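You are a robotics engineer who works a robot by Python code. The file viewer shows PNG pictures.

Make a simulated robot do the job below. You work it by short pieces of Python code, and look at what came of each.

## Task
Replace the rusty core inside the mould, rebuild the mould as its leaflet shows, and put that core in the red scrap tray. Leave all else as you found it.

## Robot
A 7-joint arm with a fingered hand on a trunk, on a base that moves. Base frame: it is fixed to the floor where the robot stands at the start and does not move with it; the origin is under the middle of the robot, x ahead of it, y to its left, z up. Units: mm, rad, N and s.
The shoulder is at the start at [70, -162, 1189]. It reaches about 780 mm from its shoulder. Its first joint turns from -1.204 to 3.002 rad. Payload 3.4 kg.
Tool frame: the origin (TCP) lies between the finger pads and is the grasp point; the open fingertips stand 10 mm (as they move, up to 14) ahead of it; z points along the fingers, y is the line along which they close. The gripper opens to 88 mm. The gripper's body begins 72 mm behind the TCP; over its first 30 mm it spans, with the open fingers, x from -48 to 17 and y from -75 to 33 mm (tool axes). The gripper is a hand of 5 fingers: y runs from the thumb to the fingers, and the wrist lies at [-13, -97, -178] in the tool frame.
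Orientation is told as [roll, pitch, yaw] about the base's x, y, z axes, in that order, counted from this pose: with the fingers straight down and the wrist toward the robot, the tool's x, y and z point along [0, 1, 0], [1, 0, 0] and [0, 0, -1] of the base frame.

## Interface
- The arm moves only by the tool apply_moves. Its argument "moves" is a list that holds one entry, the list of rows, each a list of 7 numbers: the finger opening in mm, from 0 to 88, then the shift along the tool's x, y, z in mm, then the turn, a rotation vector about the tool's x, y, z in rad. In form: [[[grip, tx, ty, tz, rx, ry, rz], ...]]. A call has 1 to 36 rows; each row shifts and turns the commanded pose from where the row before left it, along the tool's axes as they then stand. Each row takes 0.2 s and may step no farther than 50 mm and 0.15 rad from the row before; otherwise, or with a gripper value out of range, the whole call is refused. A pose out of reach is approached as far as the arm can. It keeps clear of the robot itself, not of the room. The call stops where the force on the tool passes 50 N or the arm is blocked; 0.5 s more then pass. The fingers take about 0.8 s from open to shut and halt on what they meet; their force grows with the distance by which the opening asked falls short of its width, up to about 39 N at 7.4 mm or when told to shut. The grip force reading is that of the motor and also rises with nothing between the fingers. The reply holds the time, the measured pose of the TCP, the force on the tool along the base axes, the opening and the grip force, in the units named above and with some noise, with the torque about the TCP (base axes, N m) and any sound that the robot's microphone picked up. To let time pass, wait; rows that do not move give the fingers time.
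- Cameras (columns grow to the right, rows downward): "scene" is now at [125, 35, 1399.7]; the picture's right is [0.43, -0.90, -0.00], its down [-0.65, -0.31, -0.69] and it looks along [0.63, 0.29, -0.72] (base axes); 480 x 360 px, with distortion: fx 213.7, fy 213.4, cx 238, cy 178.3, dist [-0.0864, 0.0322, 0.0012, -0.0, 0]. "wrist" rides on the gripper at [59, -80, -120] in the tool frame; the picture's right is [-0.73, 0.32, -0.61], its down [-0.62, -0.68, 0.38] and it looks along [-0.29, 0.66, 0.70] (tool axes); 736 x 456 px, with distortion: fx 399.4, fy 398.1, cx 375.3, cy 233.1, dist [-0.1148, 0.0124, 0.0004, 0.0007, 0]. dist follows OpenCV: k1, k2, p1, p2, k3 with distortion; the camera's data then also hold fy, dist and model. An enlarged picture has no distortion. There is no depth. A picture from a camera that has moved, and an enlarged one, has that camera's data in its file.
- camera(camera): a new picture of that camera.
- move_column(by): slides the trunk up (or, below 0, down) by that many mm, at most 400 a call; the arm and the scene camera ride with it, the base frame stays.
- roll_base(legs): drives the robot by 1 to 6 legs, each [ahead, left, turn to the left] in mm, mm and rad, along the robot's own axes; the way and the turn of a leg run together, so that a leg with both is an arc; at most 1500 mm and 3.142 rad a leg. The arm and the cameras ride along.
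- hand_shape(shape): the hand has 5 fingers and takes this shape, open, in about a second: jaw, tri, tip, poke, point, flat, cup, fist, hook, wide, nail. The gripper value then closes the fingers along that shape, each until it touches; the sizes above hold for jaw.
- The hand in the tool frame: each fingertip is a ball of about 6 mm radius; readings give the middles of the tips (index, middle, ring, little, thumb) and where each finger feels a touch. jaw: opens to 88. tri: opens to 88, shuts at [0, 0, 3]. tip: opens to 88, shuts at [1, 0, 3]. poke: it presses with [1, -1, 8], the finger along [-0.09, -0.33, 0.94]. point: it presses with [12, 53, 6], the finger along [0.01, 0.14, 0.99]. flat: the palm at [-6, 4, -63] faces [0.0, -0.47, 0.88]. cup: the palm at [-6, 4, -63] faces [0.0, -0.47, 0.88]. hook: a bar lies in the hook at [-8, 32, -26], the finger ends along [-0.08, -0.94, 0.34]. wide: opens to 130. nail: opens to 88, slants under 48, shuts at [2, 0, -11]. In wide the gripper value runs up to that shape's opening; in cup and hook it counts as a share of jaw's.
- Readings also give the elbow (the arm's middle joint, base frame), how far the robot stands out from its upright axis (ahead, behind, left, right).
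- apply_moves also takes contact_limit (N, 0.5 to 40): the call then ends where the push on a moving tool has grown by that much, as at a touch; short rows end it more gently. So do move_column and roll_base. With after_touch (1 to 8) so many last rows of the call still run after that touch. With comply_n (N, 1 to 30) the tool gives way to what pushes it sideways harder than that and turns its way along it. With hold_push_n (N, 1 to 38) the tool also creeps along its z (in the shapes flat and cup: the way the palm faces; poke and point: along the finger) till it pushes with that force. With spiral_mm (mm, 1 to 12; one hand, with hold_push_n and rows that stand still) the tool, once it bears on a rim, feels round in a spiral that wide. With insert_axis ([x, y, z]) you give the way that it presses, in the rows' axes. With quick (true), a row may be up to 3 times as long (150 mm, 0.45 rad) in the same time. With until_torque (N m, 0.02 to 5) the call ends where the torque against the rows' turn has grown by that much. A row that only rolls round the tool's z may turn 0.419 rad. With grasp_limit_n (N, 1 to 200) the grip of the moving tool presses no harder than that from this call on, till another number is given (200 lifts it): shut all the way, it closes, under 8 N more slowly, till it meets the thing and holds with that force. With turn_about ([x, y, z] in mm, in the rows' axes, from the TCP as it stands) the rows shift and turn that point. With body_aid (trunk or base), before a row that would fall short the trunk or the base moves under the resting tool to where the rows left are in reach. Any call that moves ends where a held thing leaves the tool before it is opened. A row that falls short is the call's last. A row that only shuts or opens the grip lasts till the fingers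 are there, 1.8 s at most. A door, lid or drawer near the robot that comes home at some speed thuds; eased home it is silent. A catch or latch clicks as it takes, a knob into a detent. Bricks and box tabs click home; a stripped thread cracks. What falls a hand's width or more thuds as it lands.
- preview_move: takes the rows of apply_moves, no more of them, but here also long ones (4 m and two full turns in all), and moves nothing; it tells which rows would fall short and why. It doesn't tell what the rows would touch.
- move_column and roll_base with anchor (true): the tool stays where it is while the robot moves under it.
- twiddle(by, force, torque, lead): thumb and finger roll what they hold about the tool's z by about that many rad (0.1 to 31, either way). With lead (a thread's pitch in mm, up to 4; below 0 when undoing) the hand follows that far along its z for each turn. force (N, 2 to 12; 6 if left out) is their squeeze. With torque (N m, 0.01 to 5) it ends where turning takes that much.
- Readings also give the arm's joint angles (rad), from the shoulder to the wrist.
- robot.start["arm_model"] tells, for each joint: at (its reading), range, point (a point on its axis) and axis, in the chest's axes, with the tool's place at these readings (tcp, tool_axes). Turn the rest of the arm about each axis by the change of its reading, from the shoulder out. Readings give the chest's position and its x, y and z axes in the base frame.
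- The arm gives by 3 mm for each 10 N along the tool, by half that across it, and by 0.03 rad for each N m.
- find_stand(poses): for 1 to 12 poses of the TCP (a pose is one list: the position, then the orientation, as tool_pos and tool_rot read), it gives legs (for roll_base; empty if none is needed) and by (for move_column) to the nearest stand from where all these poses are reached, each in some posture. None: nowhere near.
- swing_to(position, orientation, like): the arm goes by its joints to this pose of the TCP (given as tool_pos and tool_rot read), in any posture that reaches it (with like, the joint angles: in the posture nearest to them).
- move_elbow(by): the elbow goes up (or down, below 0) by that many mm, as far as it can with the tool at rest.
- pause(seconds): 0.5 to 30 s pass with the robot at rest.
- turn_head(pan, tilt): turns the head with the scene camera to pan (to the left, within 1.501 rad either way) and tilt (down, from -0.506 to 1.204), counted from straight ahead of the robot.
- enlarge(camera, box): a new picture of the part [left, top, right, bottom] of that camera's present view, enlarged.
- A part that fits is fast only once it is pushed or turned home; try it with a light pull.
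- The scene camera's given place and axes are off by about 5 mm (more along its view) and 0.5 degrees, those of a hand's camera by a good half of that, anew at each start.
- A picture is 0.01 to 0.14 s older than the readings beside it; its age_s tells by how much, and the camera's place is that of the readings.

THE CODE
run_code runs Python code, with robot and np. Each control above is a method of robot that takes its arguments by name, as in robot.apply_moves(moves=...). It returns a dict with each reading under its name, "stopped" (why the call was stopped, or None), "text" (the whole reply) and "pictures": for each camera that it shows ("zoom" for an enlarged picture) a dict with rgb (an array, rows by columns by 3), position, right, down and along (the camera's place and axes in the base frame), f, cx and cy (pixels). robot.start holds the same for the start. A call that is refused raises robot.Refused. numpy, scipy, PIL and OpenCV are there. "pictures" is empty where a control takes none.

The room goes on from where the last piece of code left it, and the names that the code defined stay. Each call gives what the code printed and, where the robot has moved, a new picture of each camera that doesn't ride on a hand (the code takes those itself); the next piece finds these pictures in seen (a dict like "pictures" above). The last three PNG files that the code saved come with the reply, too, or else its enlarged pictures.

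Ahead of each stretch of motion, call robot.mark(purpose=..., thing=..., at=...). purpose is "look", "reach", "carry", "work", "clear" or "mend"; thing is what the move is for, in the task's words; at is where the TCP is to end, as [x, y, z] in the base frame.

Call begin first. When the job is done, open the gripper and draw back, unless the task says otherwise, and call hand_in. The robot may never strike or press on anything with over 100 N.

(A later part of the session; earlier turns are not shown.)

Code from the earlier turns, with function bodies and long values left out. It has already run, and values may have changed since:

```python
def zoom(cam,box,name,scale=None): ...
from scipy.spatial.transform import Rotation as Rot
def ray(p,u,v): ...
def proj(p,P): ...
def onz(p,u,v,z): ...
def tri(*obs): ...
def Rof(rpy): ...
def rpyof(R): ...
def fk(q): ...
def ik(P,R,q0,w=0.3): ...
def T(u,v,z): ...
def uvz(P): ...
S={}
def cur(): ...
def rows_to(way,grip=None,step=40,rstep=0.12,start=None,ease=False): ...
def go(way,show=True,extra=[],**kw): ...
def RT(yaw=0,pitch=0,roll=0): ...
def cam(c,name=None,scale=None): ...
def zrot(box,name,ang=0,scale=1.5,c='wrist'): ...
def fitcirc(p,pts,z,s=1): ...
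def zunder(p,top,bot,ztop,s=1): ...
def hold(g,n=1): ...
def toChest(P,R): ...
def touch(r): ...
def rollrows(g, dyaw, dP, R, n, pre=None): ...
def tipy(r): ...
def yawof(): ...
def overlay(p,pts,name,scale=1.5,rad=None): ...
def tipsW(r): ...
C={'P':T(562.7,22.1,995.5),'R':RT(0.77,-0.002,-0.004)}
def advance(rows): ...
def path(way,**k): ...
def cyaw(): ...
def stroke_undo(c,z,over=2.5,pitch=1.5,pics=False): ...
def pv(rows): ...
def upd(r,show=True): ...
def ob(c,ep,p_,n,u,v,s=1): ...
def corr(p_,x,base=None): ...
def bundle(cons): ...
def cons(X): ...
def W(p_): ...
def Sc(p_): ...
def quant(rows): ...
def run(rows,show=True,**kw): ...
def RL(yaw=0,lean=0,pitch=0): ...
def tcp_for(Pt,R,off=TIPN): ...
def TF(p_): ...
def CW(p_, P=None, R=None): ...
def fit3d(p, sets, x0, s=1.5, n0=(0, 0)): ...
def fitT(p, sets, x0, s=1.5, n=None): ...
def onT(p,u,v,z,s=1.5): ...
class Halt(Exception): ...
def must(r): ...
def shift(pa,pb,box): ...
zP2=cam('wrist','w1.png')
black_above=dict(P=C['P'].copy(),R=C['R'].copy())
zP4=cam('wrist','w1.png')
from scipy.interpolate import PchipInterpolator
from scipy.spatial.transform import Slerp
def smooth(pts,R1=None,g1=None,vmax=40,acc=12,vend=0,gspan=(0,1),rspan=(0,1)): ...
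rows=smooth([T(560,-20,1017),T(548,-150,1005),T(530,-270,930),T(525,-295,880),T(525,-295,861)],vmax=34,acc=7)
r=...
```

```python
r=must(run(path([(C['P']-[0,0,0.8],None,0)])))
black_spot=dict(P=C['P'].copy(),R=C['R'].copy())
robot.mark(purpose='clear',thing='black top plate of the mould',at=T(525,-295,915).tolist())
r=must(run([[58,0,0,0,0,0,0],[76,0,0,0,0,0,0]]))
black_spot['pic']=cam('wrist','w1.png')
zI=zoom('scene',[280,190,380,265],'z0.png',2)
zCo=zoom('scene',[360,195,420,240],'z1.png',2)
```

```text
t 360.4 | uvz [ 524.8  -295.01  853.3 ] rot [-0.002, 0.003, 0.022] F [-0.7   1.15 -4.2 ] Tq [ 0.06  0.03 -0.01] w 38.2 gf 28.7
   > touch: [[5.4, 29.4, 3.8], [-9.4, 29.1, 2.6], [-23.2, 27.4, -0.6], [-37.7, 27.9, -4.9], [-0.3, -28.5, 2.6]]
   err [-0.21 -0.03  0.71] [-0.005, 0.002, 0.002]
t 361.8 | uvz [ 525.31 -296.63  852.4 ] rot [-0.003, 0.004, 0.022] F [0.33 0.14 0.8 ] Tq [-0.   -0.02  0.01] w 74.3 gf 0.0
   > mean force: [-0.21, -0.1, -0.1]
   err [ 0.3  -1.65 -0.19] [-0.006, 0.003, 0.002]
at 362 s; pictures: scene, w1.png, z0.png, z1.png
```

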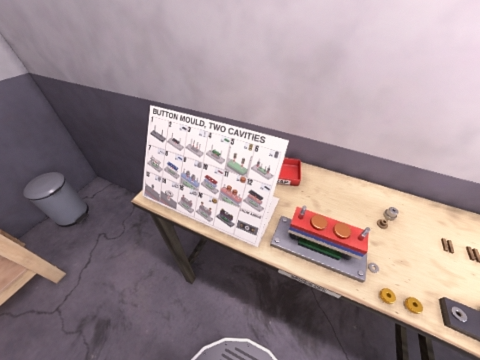

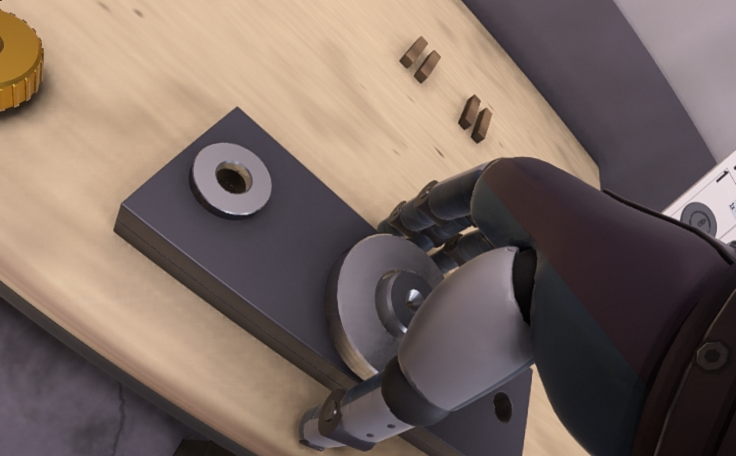

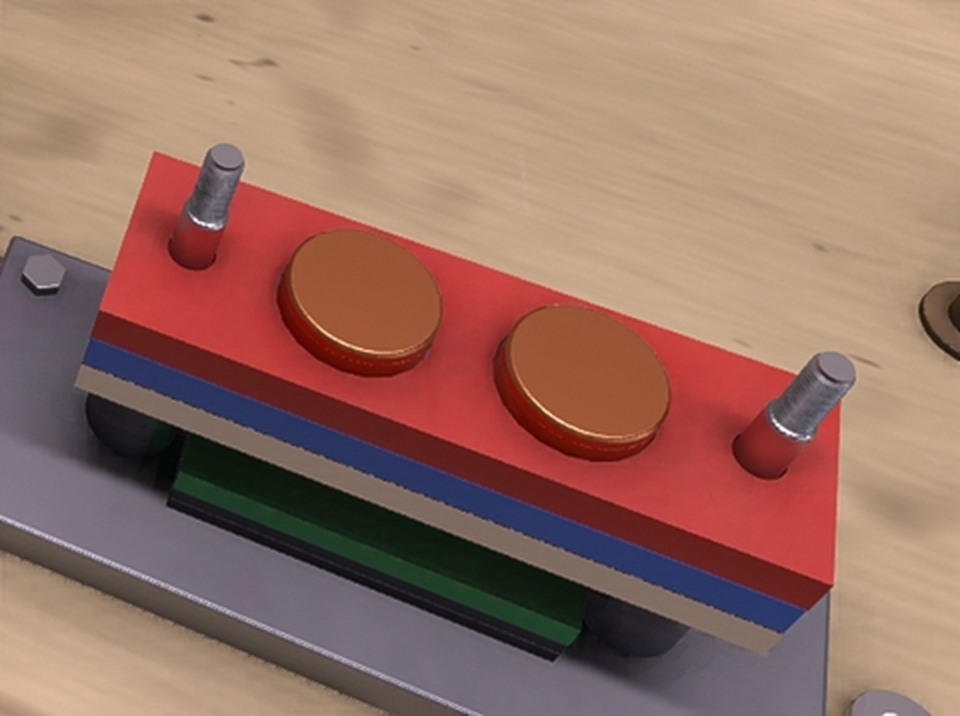

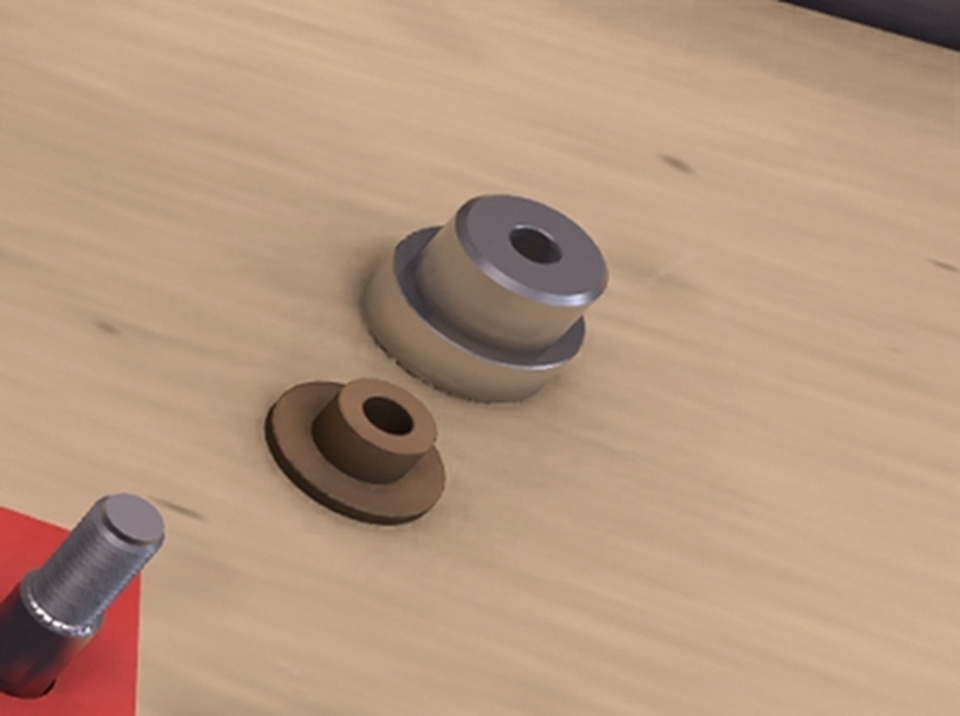

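```python
q=Sc(zI)
print('studs',uvz(onz(q,224/2,156/2,993.5)),uvz(onz(q,834/2,368/2,993.5)))
print('red corners',[uvz(onz(q,u/2,v/2,948.3)) for u,v in [(155,153),(100,311),(832,585)]])
iL=[(345,230),(305,245),(290,280),(310,325),(350,348),(390,353),(428,338),(441,305),(420,262),(385,238)]
iR=[(560,306),(523,322),(510,355),(530,400),(570,428),(615,437),(655,420),(669,385),(648,342),(605,314)]
for z in (954,956,958): print(z,fitcirc(q,iL,z,2),fitcirc(q,iR,z,2))
print(zunder(q,(580,437),(568,455),956,2),zunder(q,(360,356),(352,374),956,2))
q=Sc(zCo)
ct=[(500,196),(472,205),(465,235),(495,275),(560,295),(600,283),(595,245),(550,208)]
cf=[(435,227),(400,245),(398,285),(440,330),(530,366),(575,355),(586,325)]
cb=[(364,305),(385,350),(440,388),(500,401),(540,390)]
for z in (842,844): print('bottom',z,fitcirc(q,cb,z,2))
for z in (854,856,858): print('flange',z,fitcirc(q,cf,z,2))
for z in (872,874,876,878): print('top',z,fitcirc(q,ct,z,2),fitcirc(q,[(510,238),(530,227),(560,250),(543,263)],z,2))
```

```text
studs [564.65 161.87 993.5 ] [564.44  18.05 993.5 ]
red corners [array([594.94, 178.77, 948.3 ]), array([537.06, 178.78, 948.3 ]), array([537.77,  -0.8 , 948.3 ])]
954 (array([569.35, 116.67]), np.float64(38.78), 0.31) (array([569.82,  60.01]), np.float64(38.66), 0.45)
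956 (array([567.81, 116.93]), np.float64(38.61), 0.31) (array([568.28,  60.52]), np.float64(38.49), 0.45)
958 (array([566.27, 117.18]), np.float64(38.43), 0.31) (array([566.74,  61.03]), np.float64(38.32), 0.45)
(array([547.39,  60.33, 956.  ]), np.float64(947.0), np.float64(0.1)) (array([547.29, 114.31, 956.  ]), np.float64(947.3), np.float64(0.3))
bottom 842 (array([ 769.54, -100.83]), np.float64(35.32), 0.23)
bottom 844 (array([767.59, -99.85]), np.float64(35.19), 0.23)
flange 854 (array([ 771.07, -101.72]), np.float64(35.49), 0.26)
flange 856 (array([ 769.07, -100.71]), np.float64(35.36), 0.26)
flange 858 (array([767.07, -99.7 ]), np.float64(35.23), 0.26)
top 872 (array([ 770.24, -100.99]), np.float64(25.55), 0.36) (array([ 770.85, -101.53]), np.float64(9.22), 0.01)
top 874 (array([768.18, -99.95]), np.float64(25.46), 0.36) (array([ 768.78, -100.49]), np.float64(9.18), 0.01)
top 876 (array([766.11, -98.91]), np.float64(25.36), 0.36) (array([766.72, -99.45]), np.float64(9.15), 0.01)
top 878 (array([764.05, -97.87]), np.float64(25.26), 0.36) (array([764.65, -98.41]), np.float64(9.11), 0.01)
at 362 s; pictures: none, as the robot has not moved
```

```python
C['R']=Rot.from_rotvec([-0.003,0.002,0.001]).as_matrix()@C['R']
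r=must(run(smooth([C['P']+[0,0,35],C['P']+T(3,15,65)],vmax=30,acc=15),False))
r=upd(robot.hand_shape(shape='tip'),False);S['gcmd']=88
RI=RT(0.3);cIR=(564.6,61.8);cIL=(564.8,117.8)
robot.mark(purpose='reach',thing='right orange insert of the mould',at=T(*cIR,957).tolist())
rows=smooth([T(540,-170,985),T(558,-20,1022),T(564,50,1010),T(*cIR,985),T(*cIR,968)],RI,54,vmax=45,acc=14,gspan=(0,0.7),rspan=(0,0.85))
if pv(rows):
    r=must(run(rows));print(r['joint angles'],r['fingertips'])
    zI1=zoom('wrist',[250,220,470,400],'z0.png',1.5)
```

```text
every row is in reach
t 366.9 | uvz [566.01  61.54 967.1 ] rot [0.0, 0.001, 0.301] F [-0.15 -0.28 -0.4 ] Tq [-0.01 -0.01  0.01] w 55.7 gf 0.1
   err [ 1.37 -0.24 -0.93] [-0.001, 0.001, 0.001]
[1.712, 0.801, -1.915, 2.222, -2.293, 1.101, -1.787] [[-0.1, 33.2, 3.3], [-7.7, -2.8, -39.8], [-21.9, -6.1, -46.0], [-31.3, -7.1, -51.9], [-0.4, -33.8, 2.9]]
at 367 s; pictures: scene, z0.png
```

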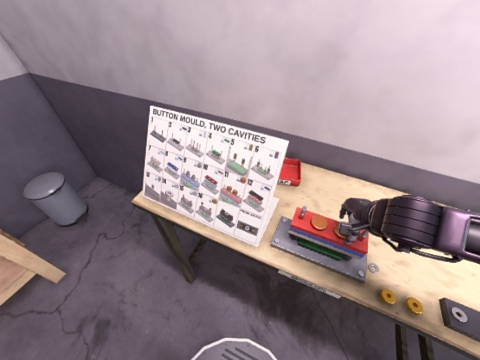

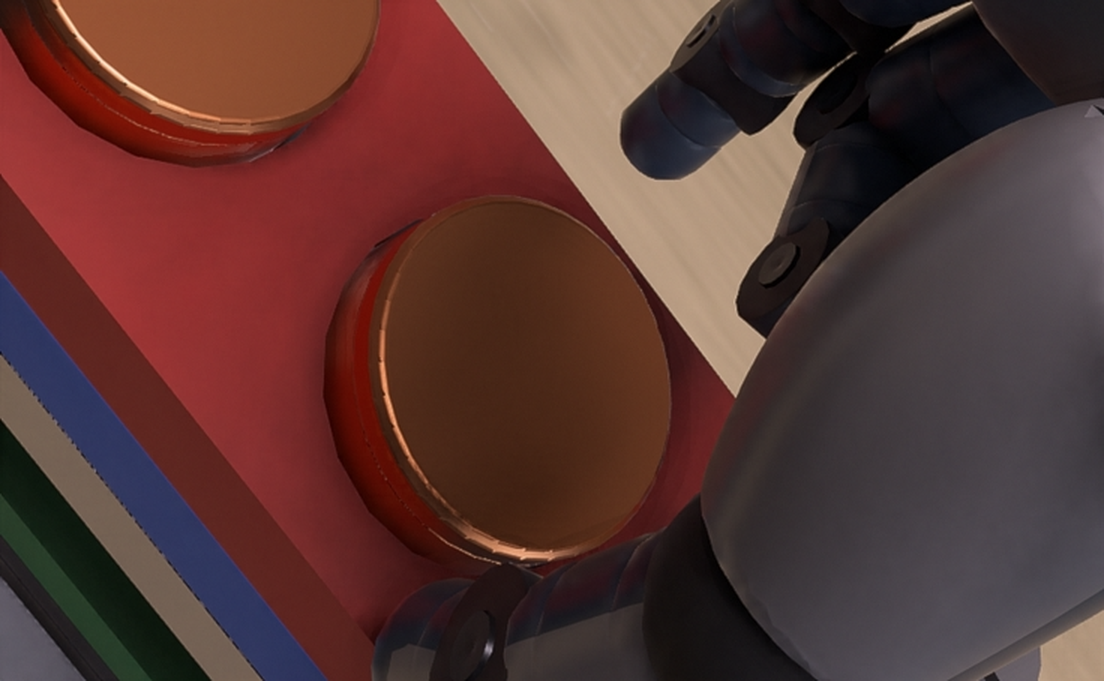

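```python
ip=[(490,199),(440,215),(400,265),(387,350),(405,440),(460,515),(540,548),(610,525),(660,455),(669,380),(640,285),(570,218)]
print(fitT(zI1,[(ip,19.2,0)],(0,0,9),n=(0,0,-1)))
for z in (7,8,9,10,11):
    Q=np.array([onT(zI1,u,v,z)[:2] for u,v in ip]);A=np.c_[2*Q,np.ones(len(Q))];x=np.linalg.lstsq(A,(Q**2).sum(1),rcond=None)[0];print(z,x[:2],2*np.sqrt(x[2]+x[0]**2+x[1]**2))
print(fitcirc(W(zI1),ip,959,1.5),fitcirc(CW(zI1),ip,959,1.5))
```

```text
(array([-0.49,  0.65,  9.8 ]), 0.234)
7 [ 0.85 -1.06] 37.575264759894274
8 [ 0.37 -0.45] 37.86910960382375
9 [-0.11  0.16] 38.162954447753215
10 [-0.58  0.77] 38.456799291682664
11 [-1.06  1.38] 38.75064413561213
(array([564.56,  63.04]), np.float64(37.6), 0.23) (array([564.85,  61.69]), np.float64(38.17), 0.23)
at 367 s; pictures: none, as the robot has not moved
```

```python
C['P']=C['P']+T(0.6,0,-0.7)
tg=C['P']+C['R']@np.array([-0.6,0.3,10.0])
r=must(run(path([(tg,None,50,5)])+hold(0,2),grasp_limit_n=10));print(tipy(r))
insR_seat=dict(P=C['P'].copy(),R=C['R'].copy(),pic=zoom('wrist',[250,220,470,400],'z0.png',1.5))
robot.mark(purpose='carry',thing='right orange insert of the mould',at=T(590,-120,863).tolist())
r=must(run(path([(C['P']+[0,0,30],None,0,5)]),contact_limit=6));print(tipy(r))
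zI2=zoom('wrist',[200,240,470,440],'z1.png',1.5)
zI2s=zoom('scene',[305,195,385,255],'z2.png',2)
```

```text
t 368.7 | uvz [565.79  59.86 956.9 ] rot [-0.001, -0.003, 0.302] F [ 0.59 -0.11  1.6 ] Tq [ 0.01 -0.05 -0.09] w 45.3 gf 9.8
   > mean force: [0.29, 0.4, 1.07]
   > touch: [[3.0, 29.8, 9.9], -, -, -, [-3.2, -31.8, 9.2]]
   err [ 0.09 -1.44 -0.43] [0.0, -0.003, 0.002]
(-0.8999999999999986, 58.0)
t 370.3 | uvz [563.94  60.82 985.6 ] rot [0.0, -0.001, 0.302] F [ 0.18 -0.14 -1.2 ] Tq [0.   0.   0.01] w 34.5 gf 9.8
   > touch: [[1.0, 18.9, 3.3], -, -, -, [0.1, -21.1, 2.8]]
   err [-1.76 -0.47 -1.73] [0.0, -0.001, 0.002]
(-0.5, 47.6)
at 370 s; pictures: scene, z0.png, z1.png, z2.png
```

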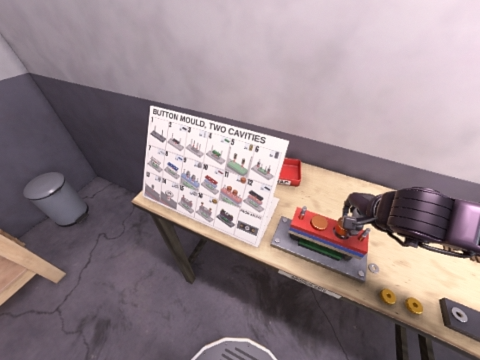

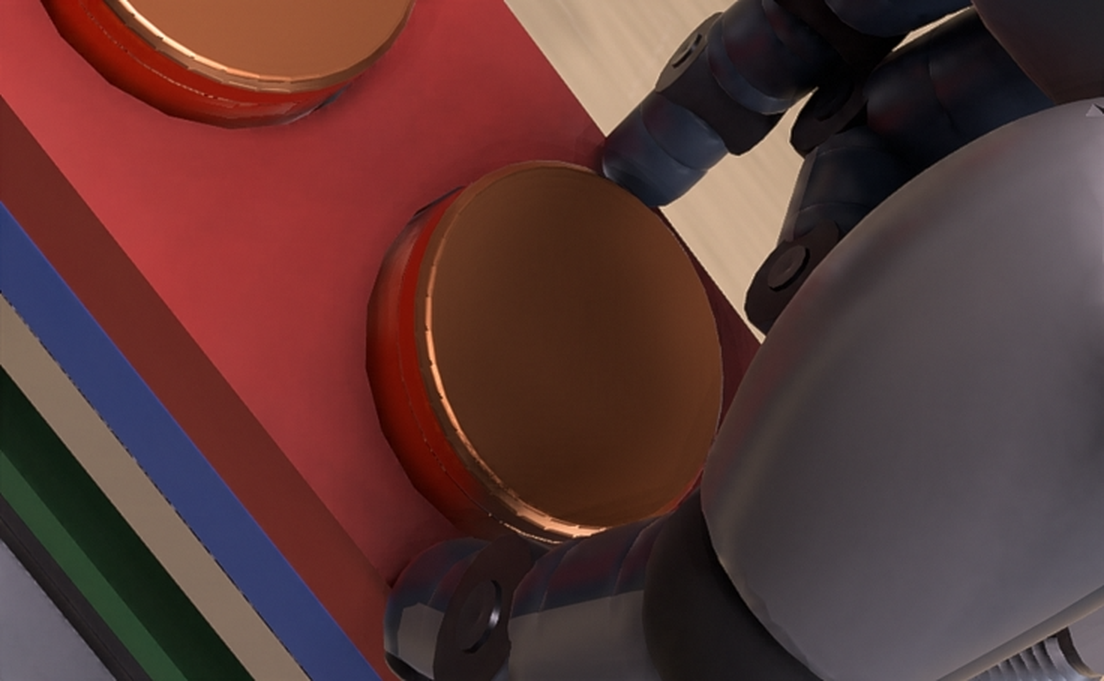

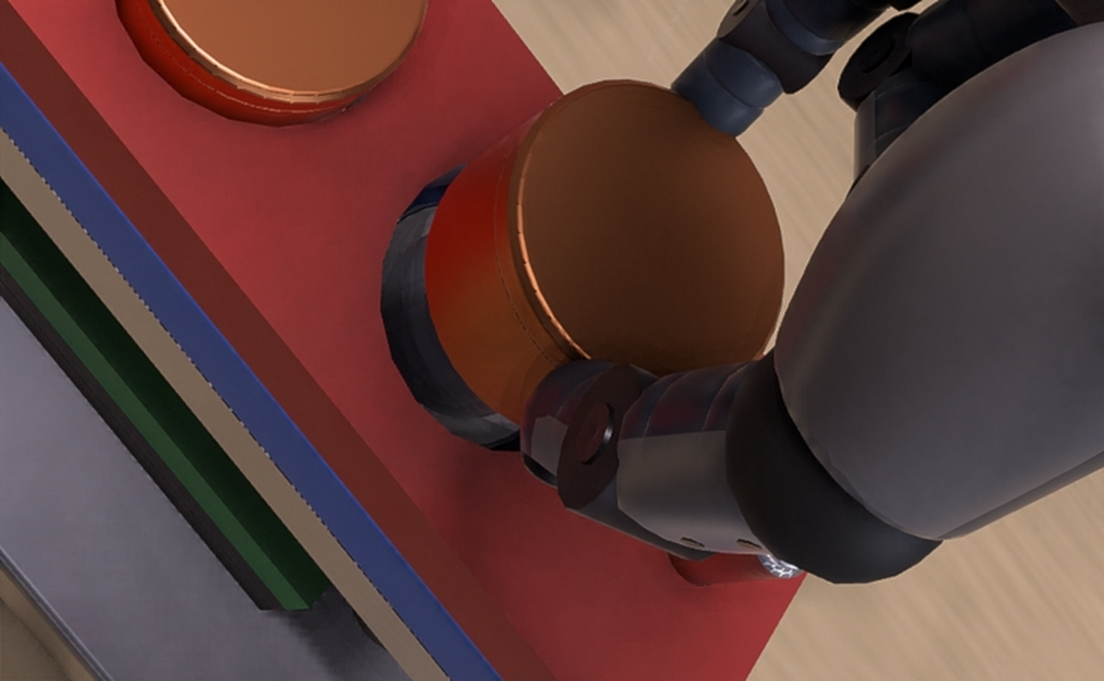

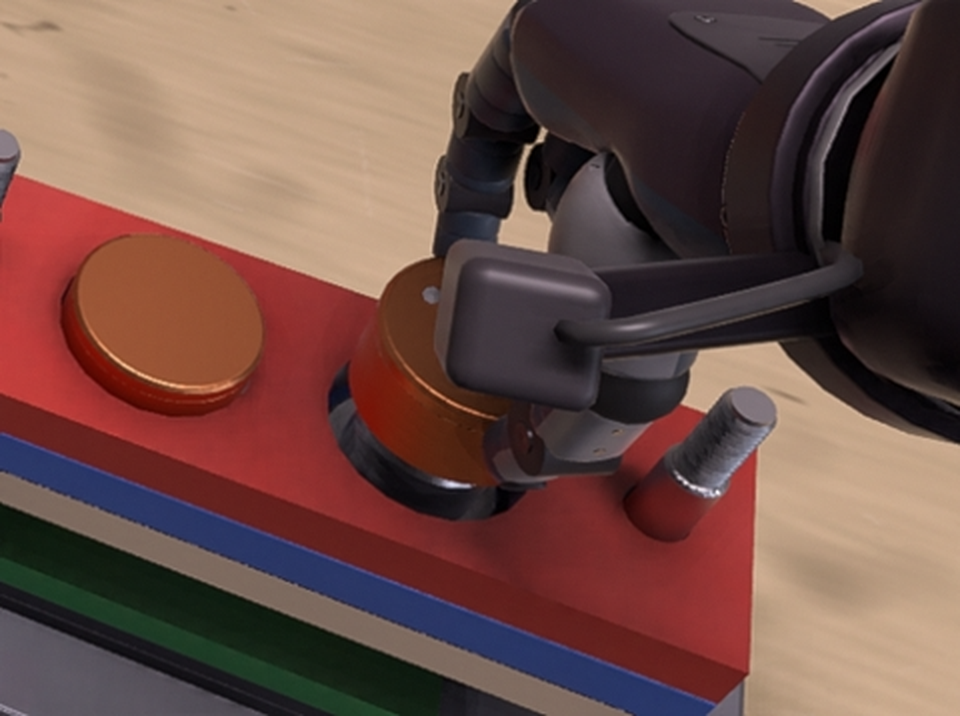

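```python
ip2=[(620,82),(570,95),(535,140),(523,210),(538,280),(575,345),(770,335),(783,270),(770,195),(745,148),(665,88)]
print(fitT(zI2,[(ip2,19.2,0)],(0,0,0),n=(0,0,-1)),fitT(zI2,[(ip2,19.2,0)],(0,0,0)))
ip1=[(545,166),(490,178),(448,230),(432,315),(450,410),(505,490),(580,526),(700,460),(722,385),(705,280),(650,205)]
print(fitT(insR_seat['pic'],[(ip1,19.2,0)],(0,0,0),n=(0,0,-1)))
for z in (-1,0,1,2,3):
    o=[]
    for p_,pts in((zI2,ip2),(insR_seat['pic'],ip1)):
        Q=np.array([onT(p_,u,v,z)[:2] for u,v in pts]);A=np.c_[2*Q,np.ones(len(Q))];x=np.linalg.lstsq(A,(Q**2).sum(1),rcond=None)[0];o+=[x[:2],round(2*np.sqrt(x[2]+x[0]**2+x[1]**2),2)]
    print(z,*o)
print(S['fingertips'])
```

```text
(array([ 1.23, -0.06, -0.34]), 0.284) (array([ 1.38,  0.03, -0.43,  0.03,  0.03]), 0.178)
(array([ 0.49,  0.55, -0.79]), 0.288)
-1 [ 1.57 -0.49] 38.18 [0.6  0.41] 38.33
0 [1.07 0.17] 38.5 [0.08 1.07] 38.65
1 [0.56 0.83] 38.82 [-0.43  1.74] 38.97
2 [0.06 1.48] 39.14 [-0.94  2.4 ] 39.29
3 [-0.45  2.14] 39.46 [-1.45  3.06] 39.61
[[1.1, 23.3, 3.7], [-7.4, -1.6, -49.7], [-21.1, -4.4, -55.2], [-30.8, -4.8, -58.9], [0.0, -24.3, 2.3]]
at 370 s; pictures: none, as the robot has not moved
```

```python
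C['P']=C['P']+T(-0.7,-0.6,-0.8)
insR_seat['P']=insR_seat['P']+T(-0.7,-0.6,-0.8)
rows=smooth([T(566,55,1012),T(570,20,1026),T(580,-50,1015),T(589,-112,945),T(590,-120,895),T(590,-120,870)],vmax=38,acc=10)
if pv(rows):
    r=must(run(rows));print(r['joint angles'])
    r=run(path([(T(590,-120,856),None,0,1.5)]),contact_limit=2.5)
    zI3=zoom('wrist',[250,220,470,400],'z0.png',1.5)
    zI3s=zoom('scene',[300,200,380,260],'z2.png',2)
```

```text
every row is in reach
t 373.0 | uvz [ 590.17 -119.5   870.7 ] rot [0.0, -0.001, 0.302] F [ 0.41  0.53 -0.5 ] Tq [-0.01 -0.02  0.02] w 34.4 gf 9.9
   > touch: [[0.7, 18.4, 3.0], -, -, -, [-0.3, -19.9, 2.8]]
   err [0.12 0.51 0.66] [0.0, -0.001, 0.002]
[1.567, 1.192, -2.059, 1.906, -2.265, 0.578, -2.318]
t 375.0 | uvz [ 590.51 -120.38  864.4 ] rot [0.0, -0.003, 0.302] F [-0.84 -0.66 -0.4 ] Tq [ 0.02 -0.02 -0.02] w 34.3 gf 10.3
   > touch: [[0.3, 18.7, 3.6], -, -, -, [0.9, -20.6, 3.2]]
   > stopped in row 8: the force on the tool changed by as much as was asked; the commanded pose now lies on the row's line, as far along as the tool got
   C [ 590.05 -120.01  864.4 ]
at 375 s; pictures: scene, z0.png, z2.png
```

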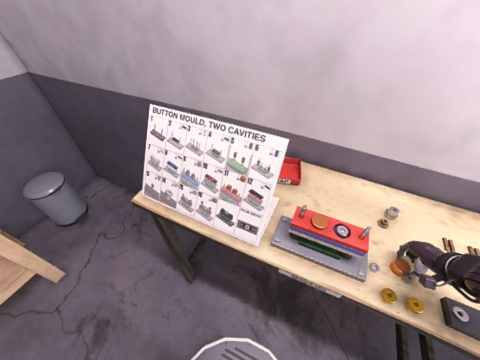

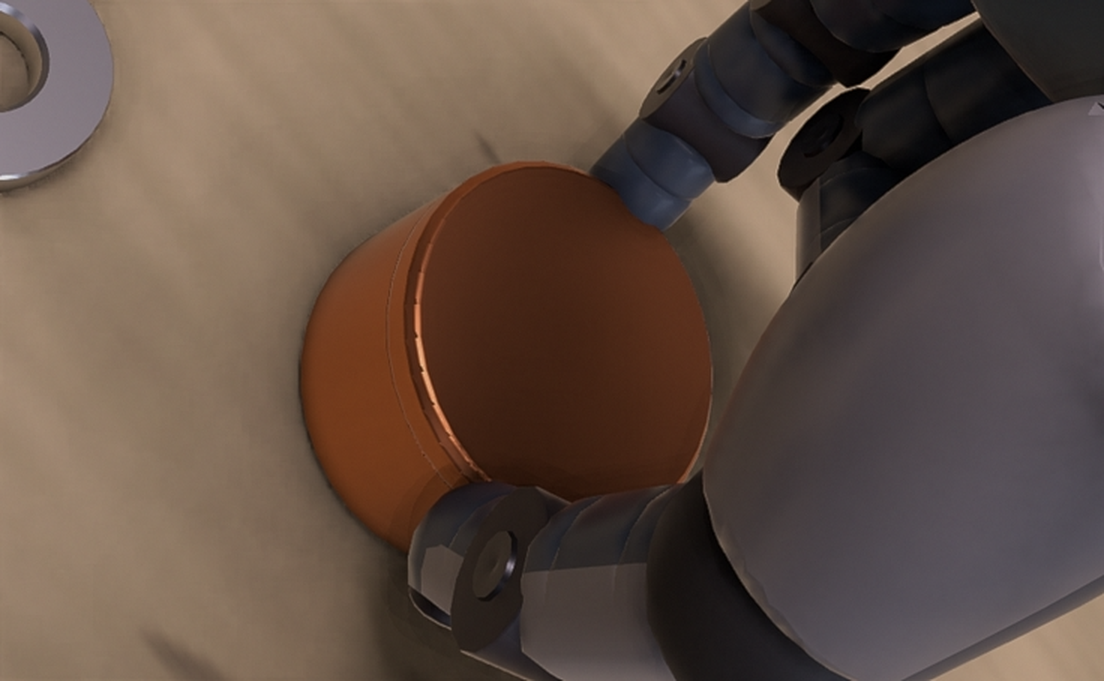

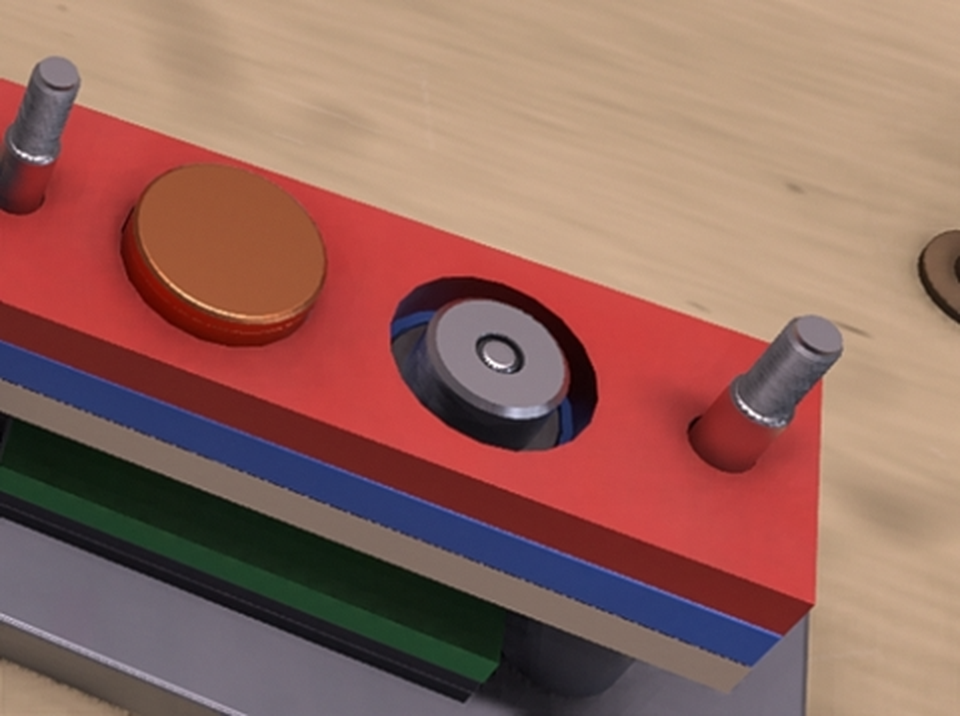

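```python
r=must(run(path([(C['P']-[0,0,0.5],None,0)]),False))
insR_spot=dict(P=C['P'].copy(),R=C['R'].copy())
robot.mark(purpose='clear',thing='right orange insert of the mould',at=T(590,-120,900).tolist())
r=must(run(hold(52)))
insR_spot['pic']=zoom('wrist',[250,220,470,400],'z0.png',1.5)
robot.mark(purpose='reach',thing='left orange insert of the mould',at=T(*cIL,958).tolist())
rows=smooth([T(590,-120,895),T(585,-100,975),T(572,-10,1022),T(566,95,1012),T(*cIL,985),T(*cIL,967)],RI,52,vmax=45,acc=14)
if pv(rows):
    r=must(run(rows));print(r['joint angles'])
    zI4=zoom('wrist',[250,220,470,400],'z1.png',1.5)
```

```text
t 377.0 | uvz [ 589.98 -119.98  863.6 ] rot [0.0, -0.001, 0.302] F [ 0.35  0.24 -0.5 ] Tq [ 0.04 -0.03 -0.01] w 53.0 gf 0.0
   > mean force: [0.28, 0.0, 0.43]
   err [-0.07  0.03 -0.3 ] [0.0, -0.001, 0.002]
every row is in reach
t 379.9 | uvz [565.15 117.79 968.1 ] rot [0.0, -0.001, 0.302] F [-0.2   0.04 -0.3 ] Tq [-0.03  0.05  0.01] w 53.3 gf 0.1
   err [ 0.31 -0.01  1.08] [0.0, -0.001, 0.002]
[1.707, 0.611, -1.883, 2.175, -2.281, 1.183, -1.663]
at 380 s; pictures: scene, z0.png, z1.png
```

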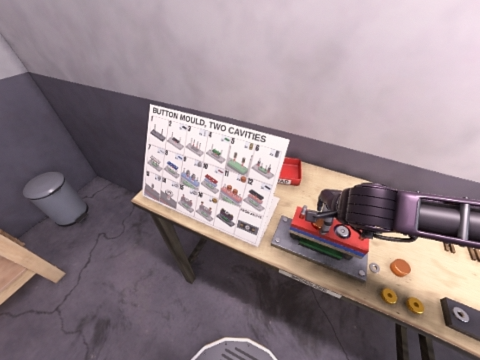

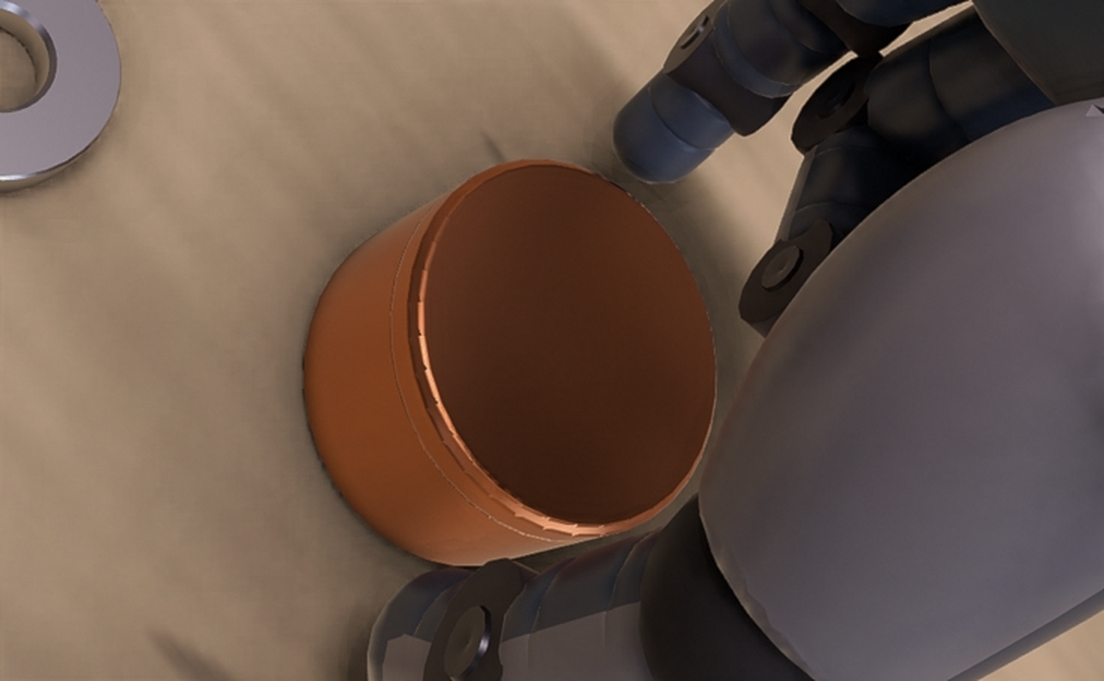

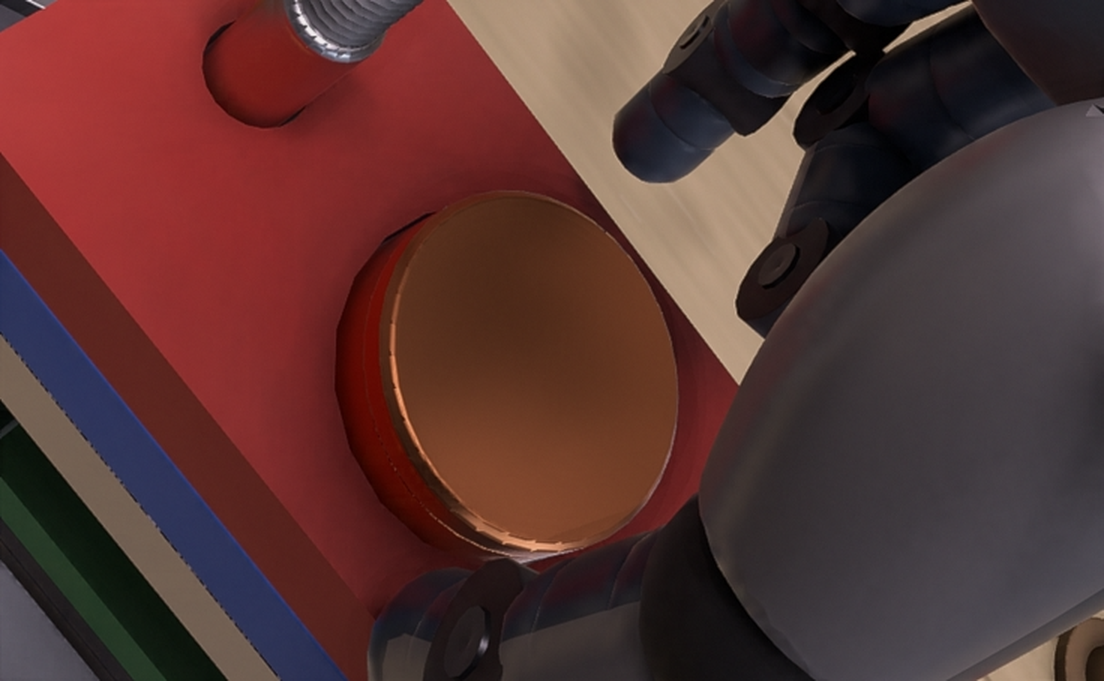

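```python
ip4=[(505,194),(450,210),(412,260),(397,345),(415,435),(470,510),(545,542),(620,520),(668,450),(677,375),(648,278),(578,212)]
x,e=fitT(zI4,[(ip4,19.2,0)],(0,0,9),n=(0,0,-1));print(x,e)
print([ (z,np.mean([onT(zI4,u,v,z)[:2] for u,v in ip4],0)-np.mean([onT(zI1,u,v,z)[:2] for u,v in ip],0)) for z in (9.8,)])
tg=C['P']+C['R']@np.array([x[0]-0.6,x[1]-0.3,9.2])
r=must(run(path([(tg,None,50,5)])+hold(0,2),grasp_limit_n=10));print(tipy(r))
insL_seat=dict(P=C['P'].copy(),R=C['R'].copy(),pic=zoom('wrist',[250,220,470,400],'z0.png',1.5))
if abs(tipy(r)[1]-47)<2.5:
    robot.mark(purpose='carry',thing='left orange insert of the mould',at=T(590,-175,863).tolist())
    r=must(run(path([(C['P']+[0,0,30],None,0,5)]),contact_limit=6));print(tipy(r))
    zI5=zoom('wrist',[200,240,470,440],'z1.png',1.5)
```

```text
[-0.97  1.45  9.1 ] 0.236
[(9.8, array([-0.79,  1.28]))]
t 381.9 | uvz [566.18 118.4  959.2 ] rot [0.0, -0.001, 0.302] F [-0.63  0.42  1.2 ] Tq [ 0.01  0.04 -0.05] w 35.8 gf 8.0
   > mean force: [-0.25, 0.09, 1.15]
   > touch: [[0.5, 20.5, 4.2], -, -, -, [0.7, -22.4, 4.0]]
   err [-0.27  1.78  1.38] [0.0, -0.001, 0.002]
(-1.25, 48.1)
t 383.6 | uvz [566.53 117.52 987.1 ] rot [0.0, -0.001, 0.302] F [-0.15 -0.79 -0.7 ] Tq [ 0.01 -0.02  0.03] w 34.1 gf 10.1
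   > touch: [[0.9, 19.0, 2.9], -, -, -, [-0.1, -20.1, 2.6]]
   err [ 0.06  0.92 -0.72] [0.0, -0.001, 0.002]
(-1.3499999999999996, 45.099999999999994)
at 384 s; pictures: scene, z0.png, z1.png
```

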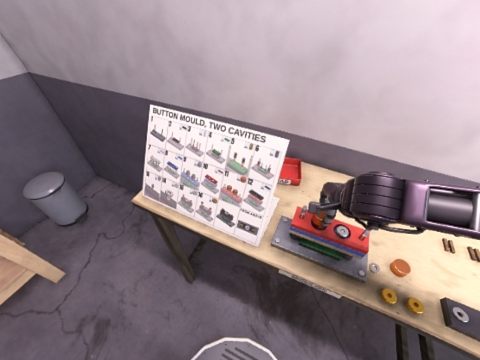

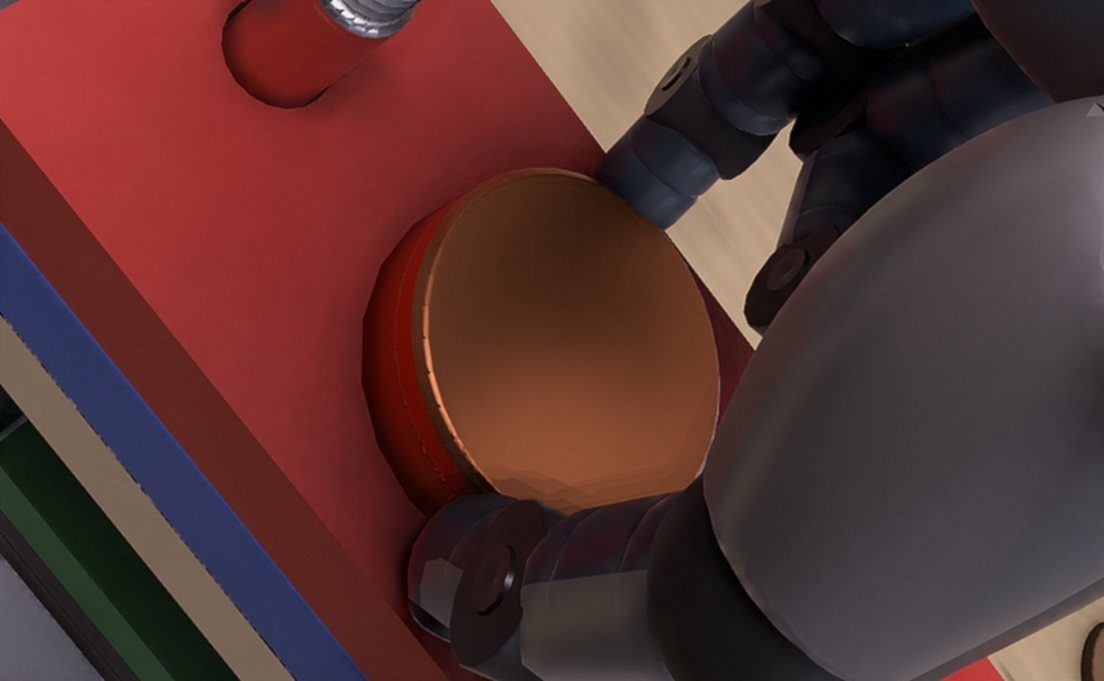

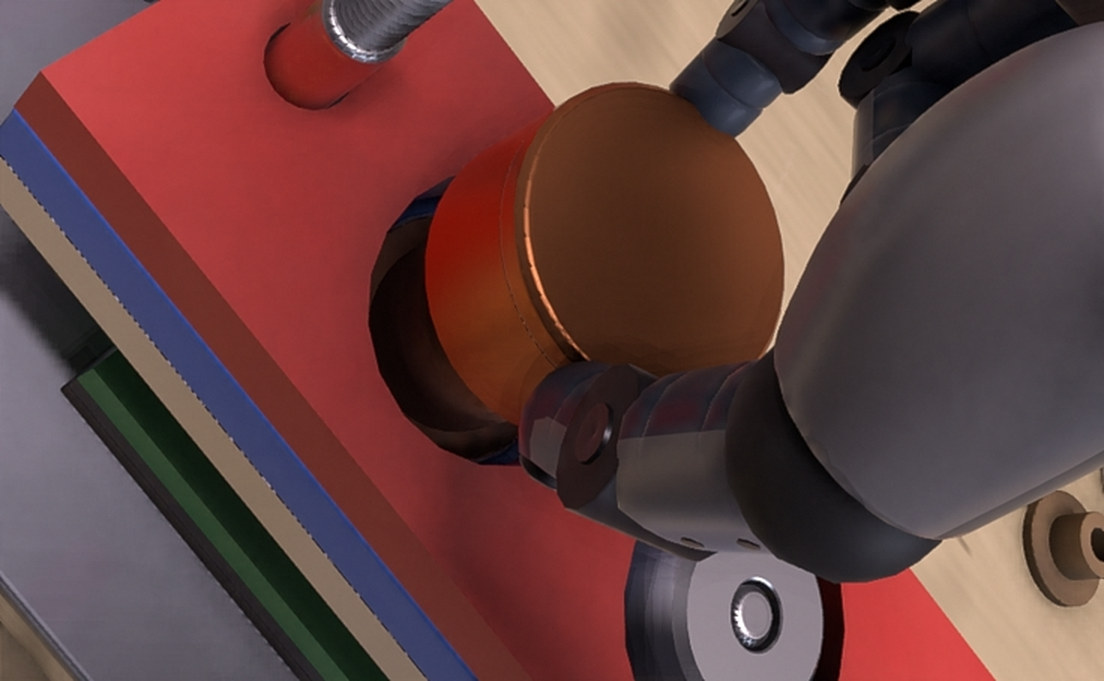

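```python
C['P']=C['P']+T(0,0.8,0.2);insL_seat['P']=insL_seat['P']+T(0,0.8,0.2)
rows=smooth([T(567,105,1012),T(570,30,1027),T(580,-70,1015),T(589,-165,945),T(590,-175,895),T(590,-175,869)],vmax=40,acc=10)
if pv(rows):
    r=must(run(rows));print(r['joint angles'])
    r=run(path([(T(590,-175,858),None,0,1.5)]),contact_limit=2.5)
    zI6s=zoom('scene',[292,200,372,260],'z2.png',2)
    zI6=zoom('wrist',[250,220,470,400],'z0.png',1.5)
```

```text
every row is in reach
t 386.8 | uvz [ 588.63 -174.98  868.3 ] rot [0.0, -0.001, 0.302] F [-0.6   1.13 -1.1 ] Tq [ 0.01  0.02 -0.01] w 32.8 gf 9.9
   > touch: [[1.1, 19.7, 3.1], -, -, -, [0.7, -20.0, 2.8]]
   err [-1.38  0.02 -0.68] [0.0, -0.001, 0.002]
[1.55, 1.281, -2.051, 1.794, -2.037, 0.48, -2.635]
t 388.5 | uvz [ 589.08 -175.27  864.  ] rot [0.0, -0.003, 0.302] F [-0.02 -0.1   0.6 ] Tq [-0.   -0.01 -0.01] w 32.7 gf 10.0
   > touch: [[0.4, 20.1, 3.1], -, -, -, [0.0, -19.7, 2.3]]
   > stopped in row 6: the force on the tool changed by as much as was asked; the commanded pose now lies on the row's line, as far along as the tool got
   C [ 590.01 -175.01  864.  ]
at 388 s; pictures: scene, z2.png, z0.png
```

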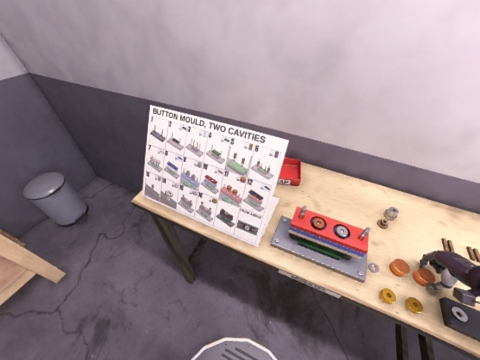

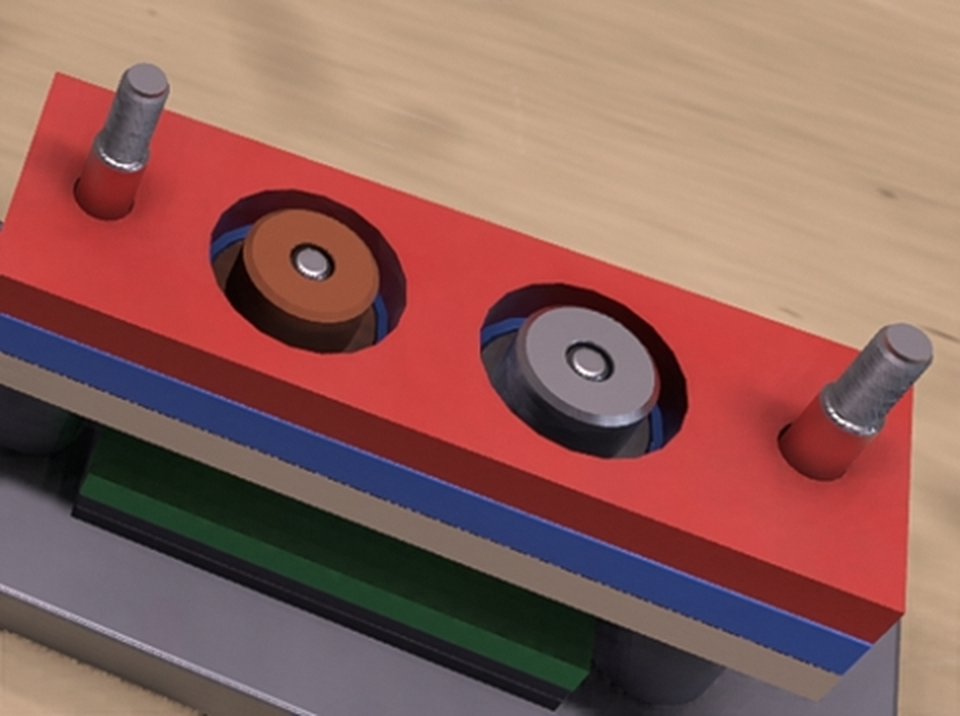

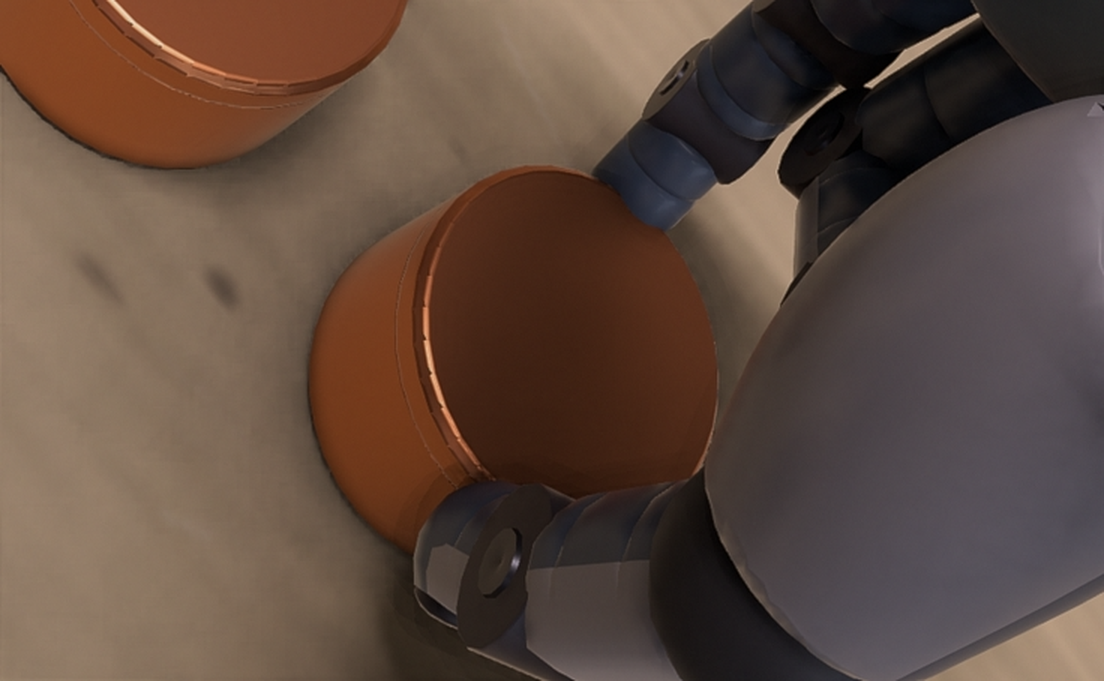

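```python
r=must(run(path([(C['P']-[0,0,0.3],None,0)]),False))
insL_spot=dict(P=C['P'].copy(),R=C['R'].copy())
robot.mark(purpose='clear',thing='left orange insert of the mould',at=T(590,-175,905).tolist())
r=must(run(hold(52),False))
insL_spot['pic']=zoom('wrist',[250,220,470,400],'z0.png',1.5)
r=must(run(smooth([C['P']+[0,0,30],C['P']+T(-2,8,55)],vmax=30,acc=15),False))
r=upd(robot.hand_shape(shape='tri'));S['gcmd']=88;print(r['fingertips'])
robot.mark(purpose='reach',thing='red plate of the mould',at=T(564.7,90,946).tolist())
rows=smooth([T(582,-110,990),T(570,-10,1022),T(565,78,1012),T(564.7,90,985),T(564.7,90,958)],RT(0),74,vmax=45,acc=14,rspan=(0,0.8))
if pv(rows):
    r=must(run(rows));print(r['joint angles'],r['fingertips'])
    zR0=cam('wrist','w1.png')
```

```text
t 392.2 | uvz [ 587.09 -168.08  917.5 ] rot [0.0, -0.001, 0.302] F [ 0.1  -0.02 -0.2 ] Tq [-0.01  0.   -0.02] w 79.9 gf 0.1
[[6.5, 46.2, 3.1], [-7.5, 45.0, 3.9], [-20.1, -6.0, -45.8], [-30.5, -7.5, -51.8], [-0.2, -49.9, 1.4]]
every row is in reach
t 394.7 | uvz [563.83  90.35 957.6 ] rot [-0.002, 0.0, 0.0] F [ 0.28 -0.15  0.8 ] Tq [-0.01 -0.03 -0.03] w 74.3 gf 0.1
   err [-0.85  0.34 -0.43] [-0.002, -0.001, 0.0]
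[1.874, 0.522, -2.129, 2.199, -2.279, 1.223, -1.239] [[7.5, 37.1, 6.3], [-6.6, 37.6, 3.7], [-21.4, -6.0, -48.6], [-30.3, -6.6, -53.6], [0.5, -32.9, 4.5]]
at 395 s; pictures: scene, z0.png, w1.png
```

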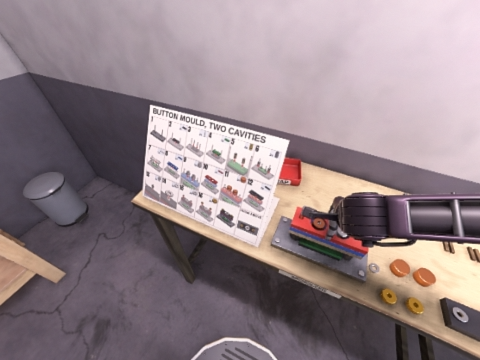

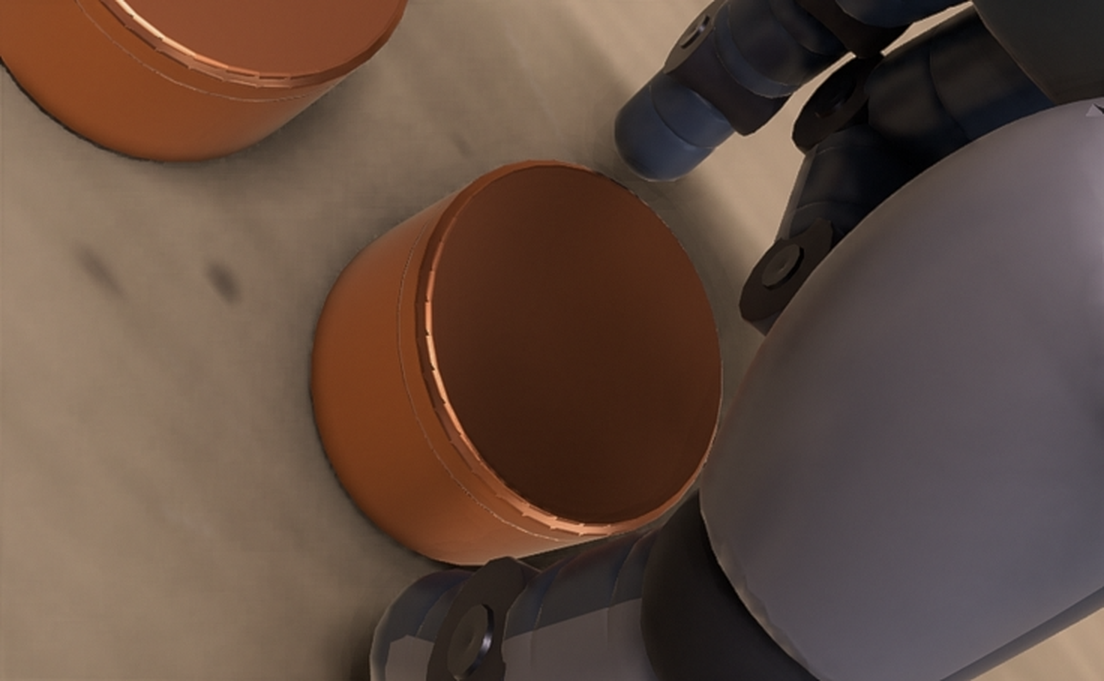

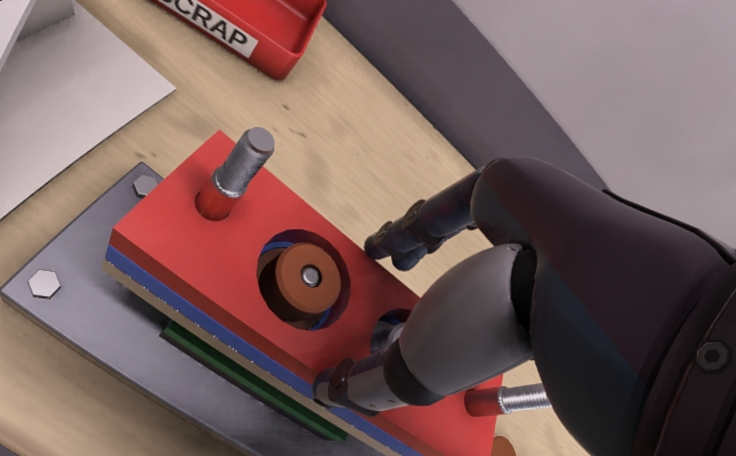

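```python
r=must(run(path([(T(564.7,90,957),None,86,5),(T(564.7,90,948.2),None,86,5)])));print(r['fingertips'])
r=must(run(hold(0,3),grasp_limit_n=16));print(r['fingertips'])
red_seat=dict(P=C['P'].copy(),R=C['R'].copy(),pic=cam('wrist','w1.png'))
zR1=zoom('wrist',[280,330,420,440],'z0.png',1.5)
```

```text
t 396.3 | uvz [564.23  89.77 948.2 ] rot [-0.002, -0.002, 0.0] F [-0.19 -0.47  0.5 ] Tq [ 0.02 -0.   -0.02] w 82.7 gf 0.0
   err [-0.45 -0.25 -0.03] [-0.002, -0.003, 0.0]
[[7.2, 48.9, 2.8], [-6.7, 49.0, 3.8], [-21.6, -5.7, -45.9], [-29.6, -7.0, -52.2], [-0.2, -49.9, 0.3]]
t 398.5 | uvz [565.9   91.08 947.8 ] rot [-0.002, 0.0, 0.0] F [-0.87 -0.85  0.3 ] Tq [0.04 0.05 0.02] w 52.3 gf 16.0
   > mean force: [-0.26, 0.19, -0.04]
   > touch: [[6.2, 30.3, 3.1], [-7.0, 30.2, 2.4], -, -, [-0.8, -28.1, 2.9]]
   err [ 1.22  1.07 -0.43] [-0.002, -0.001, 0.0]
[[7.3, 33.6, 2.8], [-6.3, 32.3, 2.6], [-20.3, -5.6, -51.6], [-30.1, -6.9, -57.2], [-0.2, -32.0, 2.6]]
at 399 s; pictures: scene, w1.png, z0.png
```

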